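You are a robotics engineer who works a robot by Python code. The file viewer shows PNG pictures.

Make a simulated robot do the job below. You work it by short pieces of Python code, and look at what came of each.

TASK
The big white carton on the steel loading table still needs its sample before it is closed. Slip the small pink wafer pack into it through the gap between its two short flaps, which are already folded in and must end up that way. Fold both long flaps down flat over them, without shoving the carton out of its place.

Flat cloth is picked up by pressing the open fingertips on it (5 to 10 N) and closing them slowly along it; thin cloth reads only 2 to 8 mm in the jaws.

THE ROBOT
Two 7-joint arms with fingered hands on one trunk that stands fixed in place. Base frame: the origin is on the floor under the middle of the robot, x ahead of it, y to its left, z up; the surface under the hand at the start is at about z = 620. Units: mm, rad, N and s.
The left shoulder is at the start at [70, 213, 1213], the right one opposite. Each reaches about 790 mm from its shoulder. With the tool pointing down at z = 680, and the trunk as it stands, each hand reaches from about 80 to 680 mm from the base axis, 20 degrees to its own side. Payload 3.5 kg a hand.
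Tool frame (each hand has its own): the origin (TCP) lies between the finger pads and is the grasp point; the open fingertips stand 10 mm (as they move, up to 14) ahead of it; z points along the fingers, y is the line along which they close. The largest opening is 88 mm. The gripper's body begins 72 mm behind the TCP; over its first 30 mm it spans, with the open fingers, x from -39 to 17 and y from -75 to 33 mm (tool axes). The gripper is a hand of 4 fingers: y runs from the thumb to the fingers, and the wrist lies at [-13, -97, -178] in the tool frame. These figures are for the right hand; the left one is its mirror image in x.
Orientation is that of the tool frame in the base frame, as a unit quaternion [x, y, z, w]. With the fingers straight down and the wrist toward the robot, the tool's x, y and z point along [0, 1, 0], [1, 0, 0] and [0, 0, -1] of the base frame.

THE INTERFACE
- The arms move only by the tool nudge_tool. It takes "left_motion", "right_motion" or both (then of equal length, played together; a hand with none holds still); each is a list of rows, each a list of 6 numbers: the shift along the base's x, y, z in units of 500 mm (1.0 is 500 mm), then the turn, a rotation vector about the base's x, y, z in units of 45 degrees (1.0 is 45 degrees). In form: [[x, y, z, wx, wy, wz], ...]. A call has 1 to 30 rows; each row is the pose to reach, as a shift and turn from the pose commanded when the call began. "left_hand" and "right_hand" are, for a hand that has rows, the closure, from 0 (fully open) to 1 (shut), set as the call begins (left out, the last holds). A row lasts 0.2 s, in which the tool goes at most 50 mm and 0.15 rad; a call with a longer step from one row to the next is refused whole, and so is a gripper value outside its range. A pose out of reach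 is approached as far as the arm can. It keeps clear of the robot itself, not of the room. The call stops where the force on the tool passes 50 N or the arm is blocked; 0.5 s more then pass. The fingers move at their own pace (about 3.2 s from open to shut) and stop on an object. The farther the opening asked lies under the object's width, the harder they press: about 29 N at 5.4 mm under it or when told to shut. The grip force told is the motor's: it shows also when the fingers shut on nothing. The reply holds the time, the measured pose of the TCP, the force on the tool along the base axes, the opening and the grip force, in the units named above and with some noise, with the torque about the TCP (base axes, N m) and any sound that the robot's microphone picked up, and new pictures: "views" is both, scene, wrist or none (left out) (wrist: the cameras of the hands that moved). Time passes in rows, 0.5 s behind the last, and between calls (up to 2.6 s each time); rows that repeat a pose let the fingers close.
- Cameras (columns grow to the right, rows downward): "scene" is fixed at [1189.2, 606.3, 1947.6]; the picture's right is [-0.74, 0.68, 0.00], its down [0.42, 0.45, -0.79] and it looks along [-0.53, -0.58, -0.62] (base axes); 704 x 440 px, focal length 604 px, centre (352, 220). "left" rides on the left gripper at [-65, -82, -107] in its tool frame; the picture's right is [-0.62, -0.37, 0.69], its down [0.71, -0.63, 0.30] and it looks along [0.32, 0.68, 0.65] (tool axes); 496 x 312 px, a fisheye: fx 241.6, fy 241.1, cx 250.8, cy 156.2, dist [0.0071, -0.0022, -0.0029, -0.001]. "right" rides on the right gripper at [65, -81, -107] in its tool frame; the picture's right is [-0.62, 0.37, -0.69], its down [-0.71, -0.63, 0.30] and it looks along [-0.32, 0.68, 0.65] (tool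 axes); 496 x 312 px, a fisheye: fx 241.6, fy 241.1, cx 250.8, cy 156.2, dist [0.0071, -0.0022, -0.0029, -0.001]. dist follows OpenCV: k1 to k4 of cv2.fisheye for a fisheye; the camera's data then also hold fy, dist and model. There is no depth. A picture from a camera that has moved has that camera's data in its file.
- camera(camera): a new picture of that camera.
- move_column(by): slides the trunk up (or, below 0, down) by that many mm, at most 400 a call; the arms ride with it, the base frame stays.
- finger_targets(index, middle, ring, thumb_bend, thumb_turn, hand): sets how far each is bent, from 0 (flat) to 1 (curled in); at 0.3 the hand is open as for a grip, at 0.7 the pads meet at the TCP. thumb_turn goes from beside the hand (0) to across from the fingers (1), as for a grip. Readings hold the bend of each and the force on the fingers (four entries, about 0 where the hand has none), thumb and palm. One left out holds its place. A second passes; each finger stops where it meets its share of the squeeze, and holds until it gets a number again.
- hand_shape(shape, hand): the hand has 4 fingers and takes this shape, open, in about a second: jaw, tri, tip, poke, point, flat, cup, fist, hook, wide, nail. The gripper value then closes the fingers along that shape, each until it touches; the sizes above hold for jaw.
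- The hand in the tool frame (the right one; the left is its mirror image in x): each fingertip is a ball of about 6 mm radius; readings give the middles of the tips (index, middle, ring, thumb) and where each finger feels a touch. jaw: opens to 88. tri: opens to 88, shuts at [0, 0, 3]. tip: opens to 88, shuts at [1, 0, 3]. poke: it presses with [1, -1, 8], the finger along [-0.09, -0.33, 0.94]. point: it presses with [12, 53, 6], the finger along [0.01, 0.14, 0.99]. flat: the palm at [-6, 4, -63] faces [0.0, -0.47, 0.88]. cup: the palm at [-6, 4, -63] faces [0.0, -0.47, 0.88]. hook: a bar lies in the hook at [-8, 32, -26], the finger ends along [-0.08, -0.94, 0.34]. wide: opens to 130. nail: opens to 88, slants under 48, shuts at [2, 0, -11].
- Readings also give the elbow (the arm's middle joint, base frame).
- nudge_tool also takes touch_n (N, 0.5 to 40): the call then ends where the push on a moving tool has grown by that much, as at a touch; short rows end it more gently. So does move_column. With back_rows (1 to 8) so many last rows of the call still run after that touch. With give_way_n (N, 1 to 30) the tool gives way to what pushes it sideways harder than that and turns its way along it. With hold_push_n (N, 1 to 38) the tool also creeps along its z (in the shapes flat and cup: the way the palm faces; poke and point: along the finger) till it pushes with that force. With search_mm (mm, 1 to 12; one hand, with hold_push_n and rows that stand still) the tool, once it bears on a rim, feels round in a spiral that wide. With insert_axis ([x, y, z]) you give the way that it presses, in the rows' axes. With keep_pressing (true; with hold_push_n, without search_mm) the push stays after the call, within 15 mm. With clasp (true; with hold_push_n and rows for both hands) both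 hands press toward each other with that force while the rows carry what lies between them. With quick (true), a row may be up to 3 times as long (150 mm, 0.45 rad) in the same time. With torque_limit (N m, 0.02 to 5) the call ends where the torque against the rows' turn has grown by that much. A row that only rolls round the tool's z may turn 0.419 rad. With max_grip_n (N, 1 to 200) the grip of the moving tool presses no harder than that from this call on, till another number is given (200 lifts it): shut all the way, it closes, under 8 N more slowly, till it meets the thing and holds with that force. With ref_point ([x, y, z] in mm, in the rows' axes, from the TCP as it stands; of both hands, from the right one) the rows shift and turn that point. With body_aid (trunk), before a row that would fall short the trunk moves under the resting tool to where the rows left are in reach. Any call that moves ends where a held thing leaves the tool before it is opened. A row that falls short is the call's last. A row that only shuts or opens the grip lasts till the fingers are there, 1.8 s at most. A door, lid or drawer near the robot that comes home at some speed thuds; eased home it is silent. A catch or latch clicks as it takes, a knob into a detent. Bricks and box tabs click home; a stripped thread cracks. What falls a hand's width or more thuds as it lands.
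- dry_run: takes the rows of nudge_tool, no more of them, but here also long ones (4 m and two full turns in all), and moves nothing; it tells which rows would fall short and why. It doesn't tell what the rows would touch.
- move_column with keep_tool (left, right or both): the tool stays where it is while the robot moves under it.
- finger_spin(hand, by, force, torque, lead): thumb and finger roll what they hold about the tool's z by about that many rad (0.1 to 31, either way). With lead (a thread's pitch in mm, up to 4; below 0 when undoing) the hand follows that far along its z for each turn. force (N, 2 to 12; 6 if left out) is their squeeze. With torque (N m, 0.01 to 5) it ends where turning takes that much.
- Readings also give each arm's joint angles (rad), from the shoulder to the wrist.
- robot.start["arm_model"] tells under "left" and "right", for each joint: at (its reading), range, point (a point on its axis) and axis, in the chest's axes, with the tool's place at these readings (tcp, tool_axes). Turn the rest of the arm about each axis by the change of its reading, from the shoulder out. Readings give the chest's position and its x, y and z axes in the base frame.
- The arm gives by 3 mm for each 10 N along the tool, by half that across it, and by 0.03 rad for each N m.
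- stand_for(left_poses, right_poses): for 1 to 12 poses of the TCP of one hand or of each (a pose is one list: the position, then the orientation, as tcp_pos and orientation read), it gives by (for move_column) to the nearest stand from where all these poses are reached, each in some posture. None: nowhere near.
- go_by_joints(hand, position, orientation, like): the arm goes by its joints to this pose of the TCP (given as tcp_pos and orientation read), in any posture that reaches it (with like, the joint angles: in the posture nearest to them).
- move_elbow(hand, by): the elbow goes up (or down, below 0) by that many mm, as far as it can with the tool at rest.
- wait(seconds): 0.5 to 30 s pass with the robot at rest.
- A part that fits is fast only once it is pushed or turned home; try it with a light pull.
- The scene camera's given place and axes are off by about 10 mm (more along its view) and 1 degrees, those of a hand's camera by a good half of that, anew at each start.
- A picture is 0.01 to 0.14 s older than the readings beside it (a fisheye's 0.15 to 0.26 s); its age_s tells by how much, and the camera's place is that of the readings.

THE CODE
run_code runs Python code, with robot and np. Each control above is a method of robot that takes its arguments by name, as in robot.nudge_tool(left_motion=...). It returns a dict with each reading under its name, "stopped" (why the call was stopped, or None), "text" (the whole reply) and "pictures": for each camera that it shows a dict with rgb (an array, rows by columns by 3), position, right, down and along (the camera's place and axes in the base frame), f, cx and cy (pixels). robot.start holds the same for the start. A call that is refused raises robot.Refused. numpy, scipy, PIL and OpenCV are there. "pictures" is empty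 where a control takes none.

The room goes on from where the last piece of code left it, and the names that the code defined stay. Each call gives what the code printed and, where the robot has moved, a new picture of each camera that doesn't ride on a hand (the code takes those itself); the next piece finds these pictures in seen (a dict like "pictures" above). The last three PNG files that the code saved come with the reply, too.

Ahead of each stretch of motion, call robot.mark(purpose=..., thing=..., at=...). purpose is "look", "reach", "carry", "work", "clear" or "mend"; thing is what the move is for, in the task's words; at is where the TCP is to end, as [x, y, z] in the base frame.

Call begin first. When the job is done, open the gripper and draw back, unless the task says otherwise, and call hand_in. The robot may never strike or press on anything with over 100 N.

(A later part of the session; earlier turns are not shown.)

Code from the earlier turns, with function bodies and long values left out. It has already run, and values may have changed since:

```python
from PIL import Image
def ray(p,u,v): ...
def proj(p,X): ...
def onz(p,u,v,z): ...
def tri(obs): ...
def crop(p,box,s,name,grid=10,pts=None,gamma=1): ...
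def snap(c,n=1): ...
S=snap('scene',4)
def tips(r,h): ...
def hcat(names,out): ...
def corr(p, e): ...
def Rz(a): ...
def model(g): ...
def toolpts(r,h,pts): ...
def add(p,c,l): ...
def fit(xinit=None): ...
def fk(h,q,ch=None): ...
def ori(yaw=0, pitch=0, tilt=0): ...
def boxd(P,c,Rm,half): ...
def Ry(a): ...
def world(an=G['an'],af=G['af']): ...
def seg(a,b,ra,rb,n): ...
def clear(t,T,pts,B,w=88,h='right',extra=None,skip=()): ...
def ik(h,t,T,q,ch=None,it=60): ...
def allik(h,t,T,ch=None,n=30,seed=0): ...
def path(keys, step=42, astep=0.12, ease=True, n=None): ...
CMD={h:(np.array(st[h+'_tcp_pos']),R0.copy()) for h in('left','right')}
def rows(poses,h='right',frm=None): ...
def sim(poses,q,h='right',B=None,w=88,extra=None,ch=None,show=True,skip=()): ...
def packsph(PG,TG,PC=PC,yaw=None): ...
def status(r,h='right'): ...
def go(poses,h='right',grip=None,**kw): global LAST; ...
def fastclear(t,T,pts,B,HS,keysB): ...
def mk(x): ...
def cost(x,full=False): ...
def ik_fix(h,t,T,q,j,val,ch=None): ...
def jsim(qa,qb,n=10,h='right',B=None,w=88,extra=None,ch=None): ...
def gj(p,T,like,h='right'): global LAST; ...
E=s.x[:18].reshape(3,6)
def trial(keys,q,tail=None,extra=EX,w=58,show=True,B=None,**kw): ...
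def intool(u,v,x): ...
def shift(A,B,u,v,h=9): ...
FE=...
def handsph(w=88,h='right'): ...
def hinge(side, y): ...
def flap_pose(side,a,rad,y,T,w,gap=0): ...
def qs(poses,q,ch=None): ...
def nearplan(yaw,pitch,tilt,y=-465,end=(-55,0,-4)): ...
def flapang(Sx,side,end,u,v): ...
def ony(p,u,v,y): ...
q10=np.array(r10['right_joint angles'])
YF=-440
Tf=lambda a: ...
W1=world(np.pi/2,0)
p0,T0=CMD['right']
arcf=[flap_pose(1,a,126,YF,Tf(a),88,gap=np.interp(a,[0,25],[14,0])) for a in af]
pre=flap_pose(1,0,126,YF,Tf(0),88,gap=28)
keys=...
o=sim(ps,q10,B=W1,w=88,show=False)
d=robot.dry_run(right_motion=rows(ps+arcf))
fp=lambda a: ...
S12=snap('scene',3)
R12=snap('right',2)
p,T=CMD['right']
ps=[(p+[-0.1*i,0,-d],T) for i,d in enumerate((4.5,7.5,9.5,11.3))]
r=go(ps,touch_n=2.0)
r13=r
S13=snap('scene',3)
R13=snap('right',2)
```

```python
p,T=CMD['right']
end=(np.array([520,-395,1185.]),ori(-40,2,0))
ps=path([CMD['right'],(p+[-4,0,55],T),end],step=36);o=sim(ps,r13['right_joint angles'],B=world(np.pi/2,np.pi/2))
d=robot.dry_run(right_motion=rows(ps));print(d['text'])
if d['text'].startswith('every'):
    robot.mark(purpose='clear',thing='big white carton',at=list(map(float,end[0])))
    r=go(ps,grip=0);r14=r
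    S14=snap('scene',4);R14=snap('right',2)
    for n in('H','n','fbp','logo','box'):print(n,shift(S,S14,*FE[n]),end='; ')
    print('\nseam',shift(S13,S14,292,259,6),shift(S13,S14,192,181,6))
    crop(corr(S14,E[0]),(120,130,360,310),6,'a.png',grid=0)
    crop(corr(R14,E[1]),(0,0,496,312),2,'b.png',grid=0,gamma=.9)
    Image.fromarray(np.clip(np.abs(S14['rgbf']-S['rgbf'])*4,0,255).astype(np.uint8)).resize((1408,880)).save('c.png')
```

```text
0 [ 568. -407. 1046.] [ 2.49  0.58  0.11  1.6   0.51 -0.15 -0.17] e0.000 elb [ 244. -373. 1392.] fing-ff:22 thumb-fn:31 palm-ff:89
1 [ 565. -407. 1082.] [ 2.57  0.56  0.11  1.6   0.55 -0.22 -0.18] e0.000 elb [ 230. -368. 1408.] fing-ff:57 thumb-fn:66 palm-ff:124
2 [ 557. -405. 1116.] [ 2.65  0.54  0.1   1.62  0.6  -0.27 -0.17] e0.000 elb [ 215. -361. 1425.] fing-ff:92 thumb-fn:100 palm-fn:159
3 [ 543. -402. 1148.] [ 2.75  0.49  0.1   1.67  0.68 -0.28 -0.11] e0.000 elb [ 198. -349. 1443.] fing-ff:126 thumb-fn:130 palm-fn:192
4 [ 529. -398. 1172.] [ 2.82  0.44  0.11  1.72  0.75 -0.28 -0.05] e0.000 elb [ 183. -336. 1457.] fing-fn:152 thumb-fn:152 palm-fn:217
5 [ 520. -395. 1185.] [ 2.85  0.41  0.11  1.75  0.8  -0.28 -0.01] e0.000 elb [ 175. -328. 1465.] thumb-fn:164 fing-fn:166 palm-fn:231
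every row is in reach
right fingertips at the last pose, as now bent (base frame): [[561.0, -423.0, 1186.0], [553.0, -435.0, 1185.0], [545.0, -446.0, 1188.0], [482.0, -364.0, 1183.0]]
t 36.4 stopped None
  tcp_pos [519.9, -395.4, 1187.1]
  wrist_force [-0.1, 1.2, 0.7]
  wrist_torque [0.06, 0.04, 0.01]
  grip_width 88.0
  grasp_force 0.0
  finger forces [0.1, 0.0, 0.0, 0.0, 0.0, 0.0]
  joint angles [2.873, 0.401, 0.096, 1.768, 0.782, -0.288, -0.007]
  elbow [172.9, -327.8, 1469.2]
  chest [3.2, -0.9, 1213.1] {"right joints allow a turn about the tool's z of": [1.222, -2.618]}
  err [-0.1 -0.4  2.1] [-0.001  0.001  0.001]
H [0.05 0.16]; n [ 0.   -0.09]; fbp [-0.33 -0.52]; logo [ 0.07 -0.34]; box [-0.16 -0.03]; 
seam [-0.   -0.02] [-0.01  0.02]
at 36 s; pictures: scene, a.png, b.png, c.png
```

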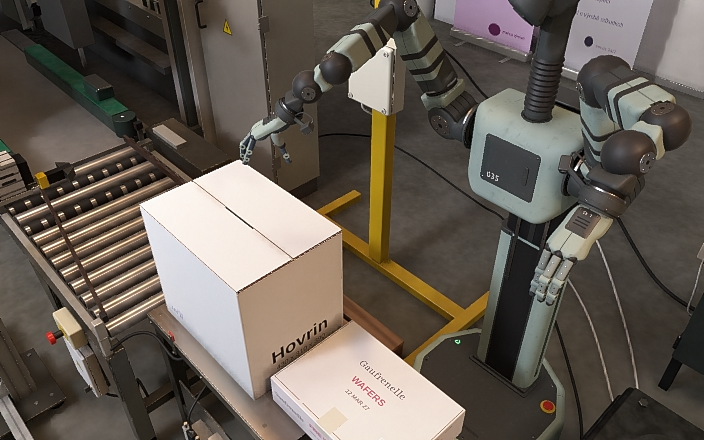

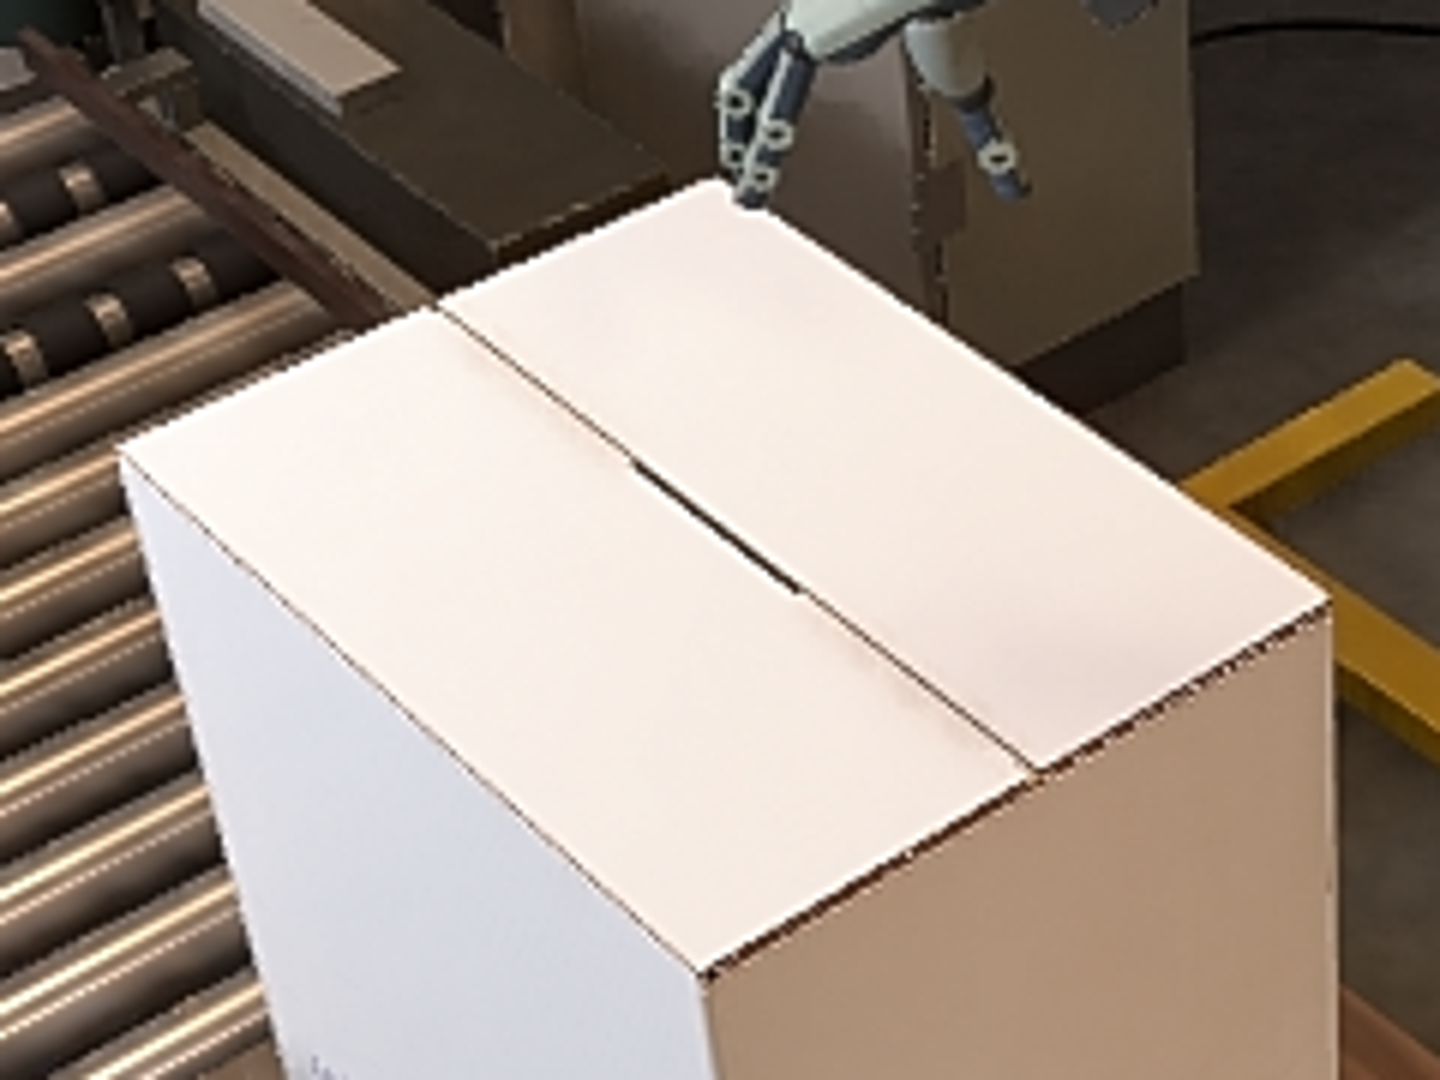

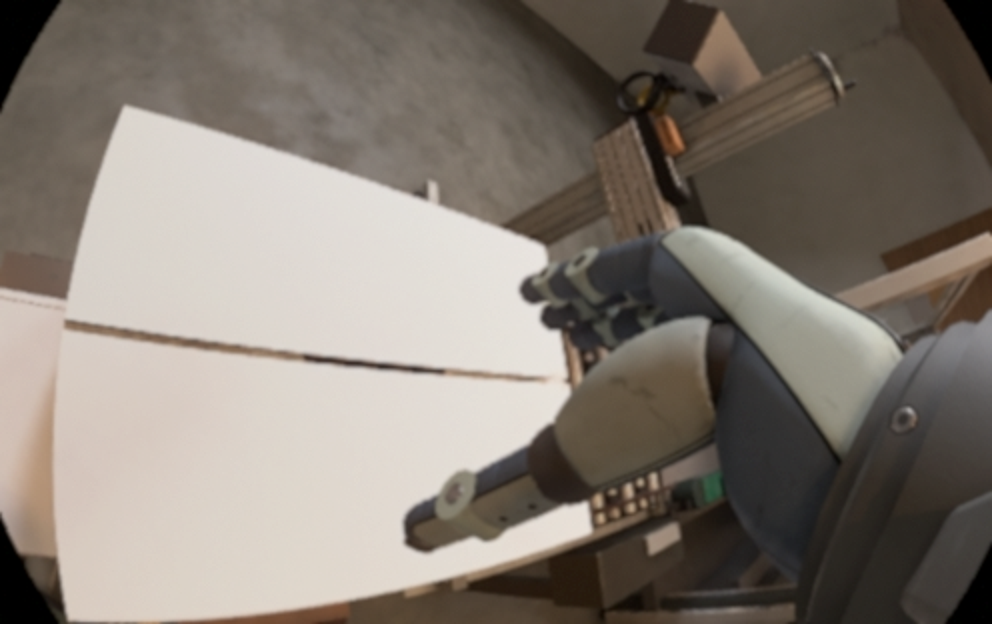

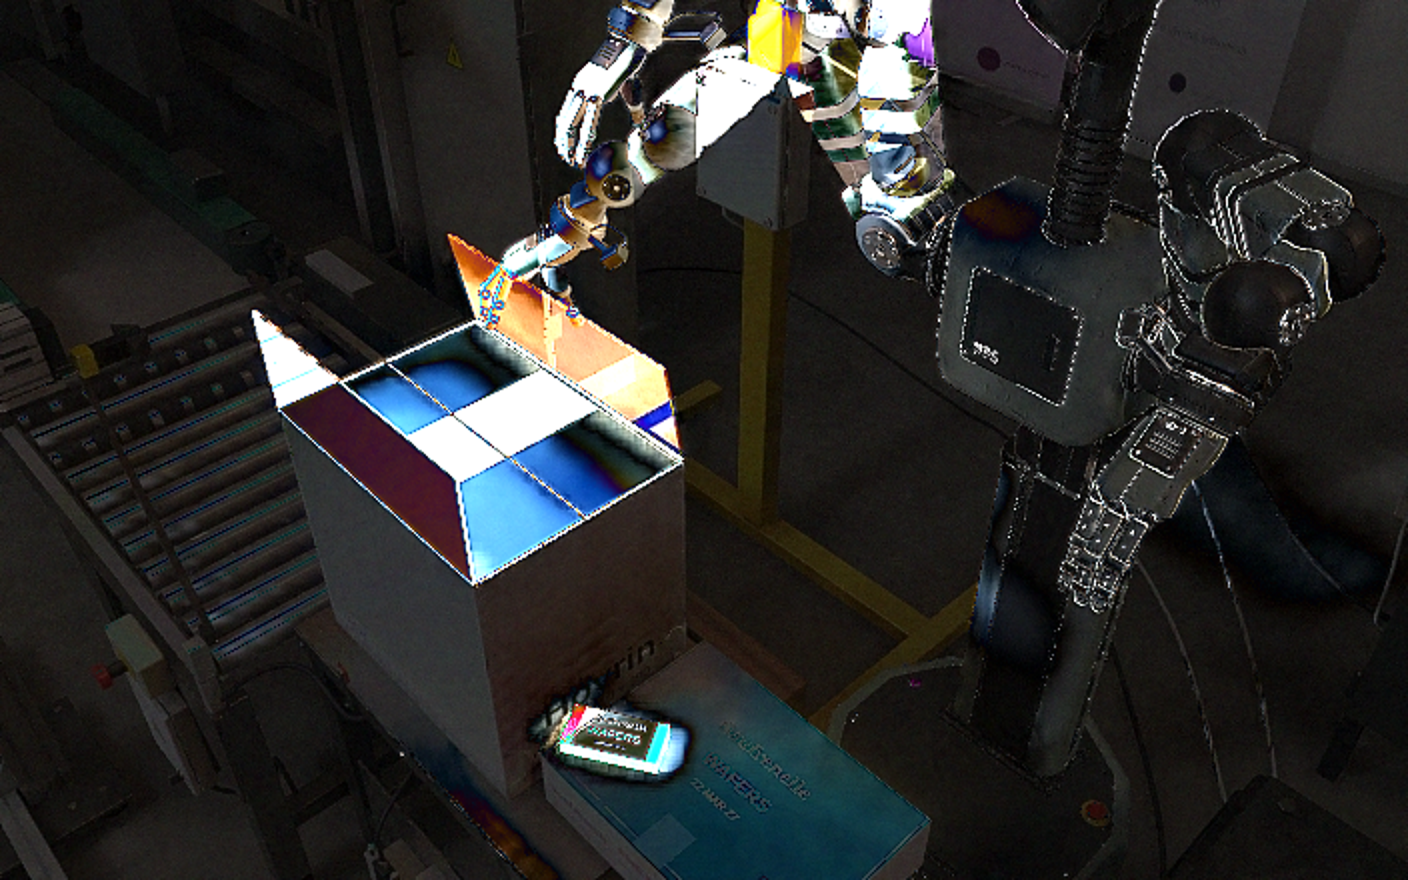

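Request:
hand_in()

```text
Handed in.
```

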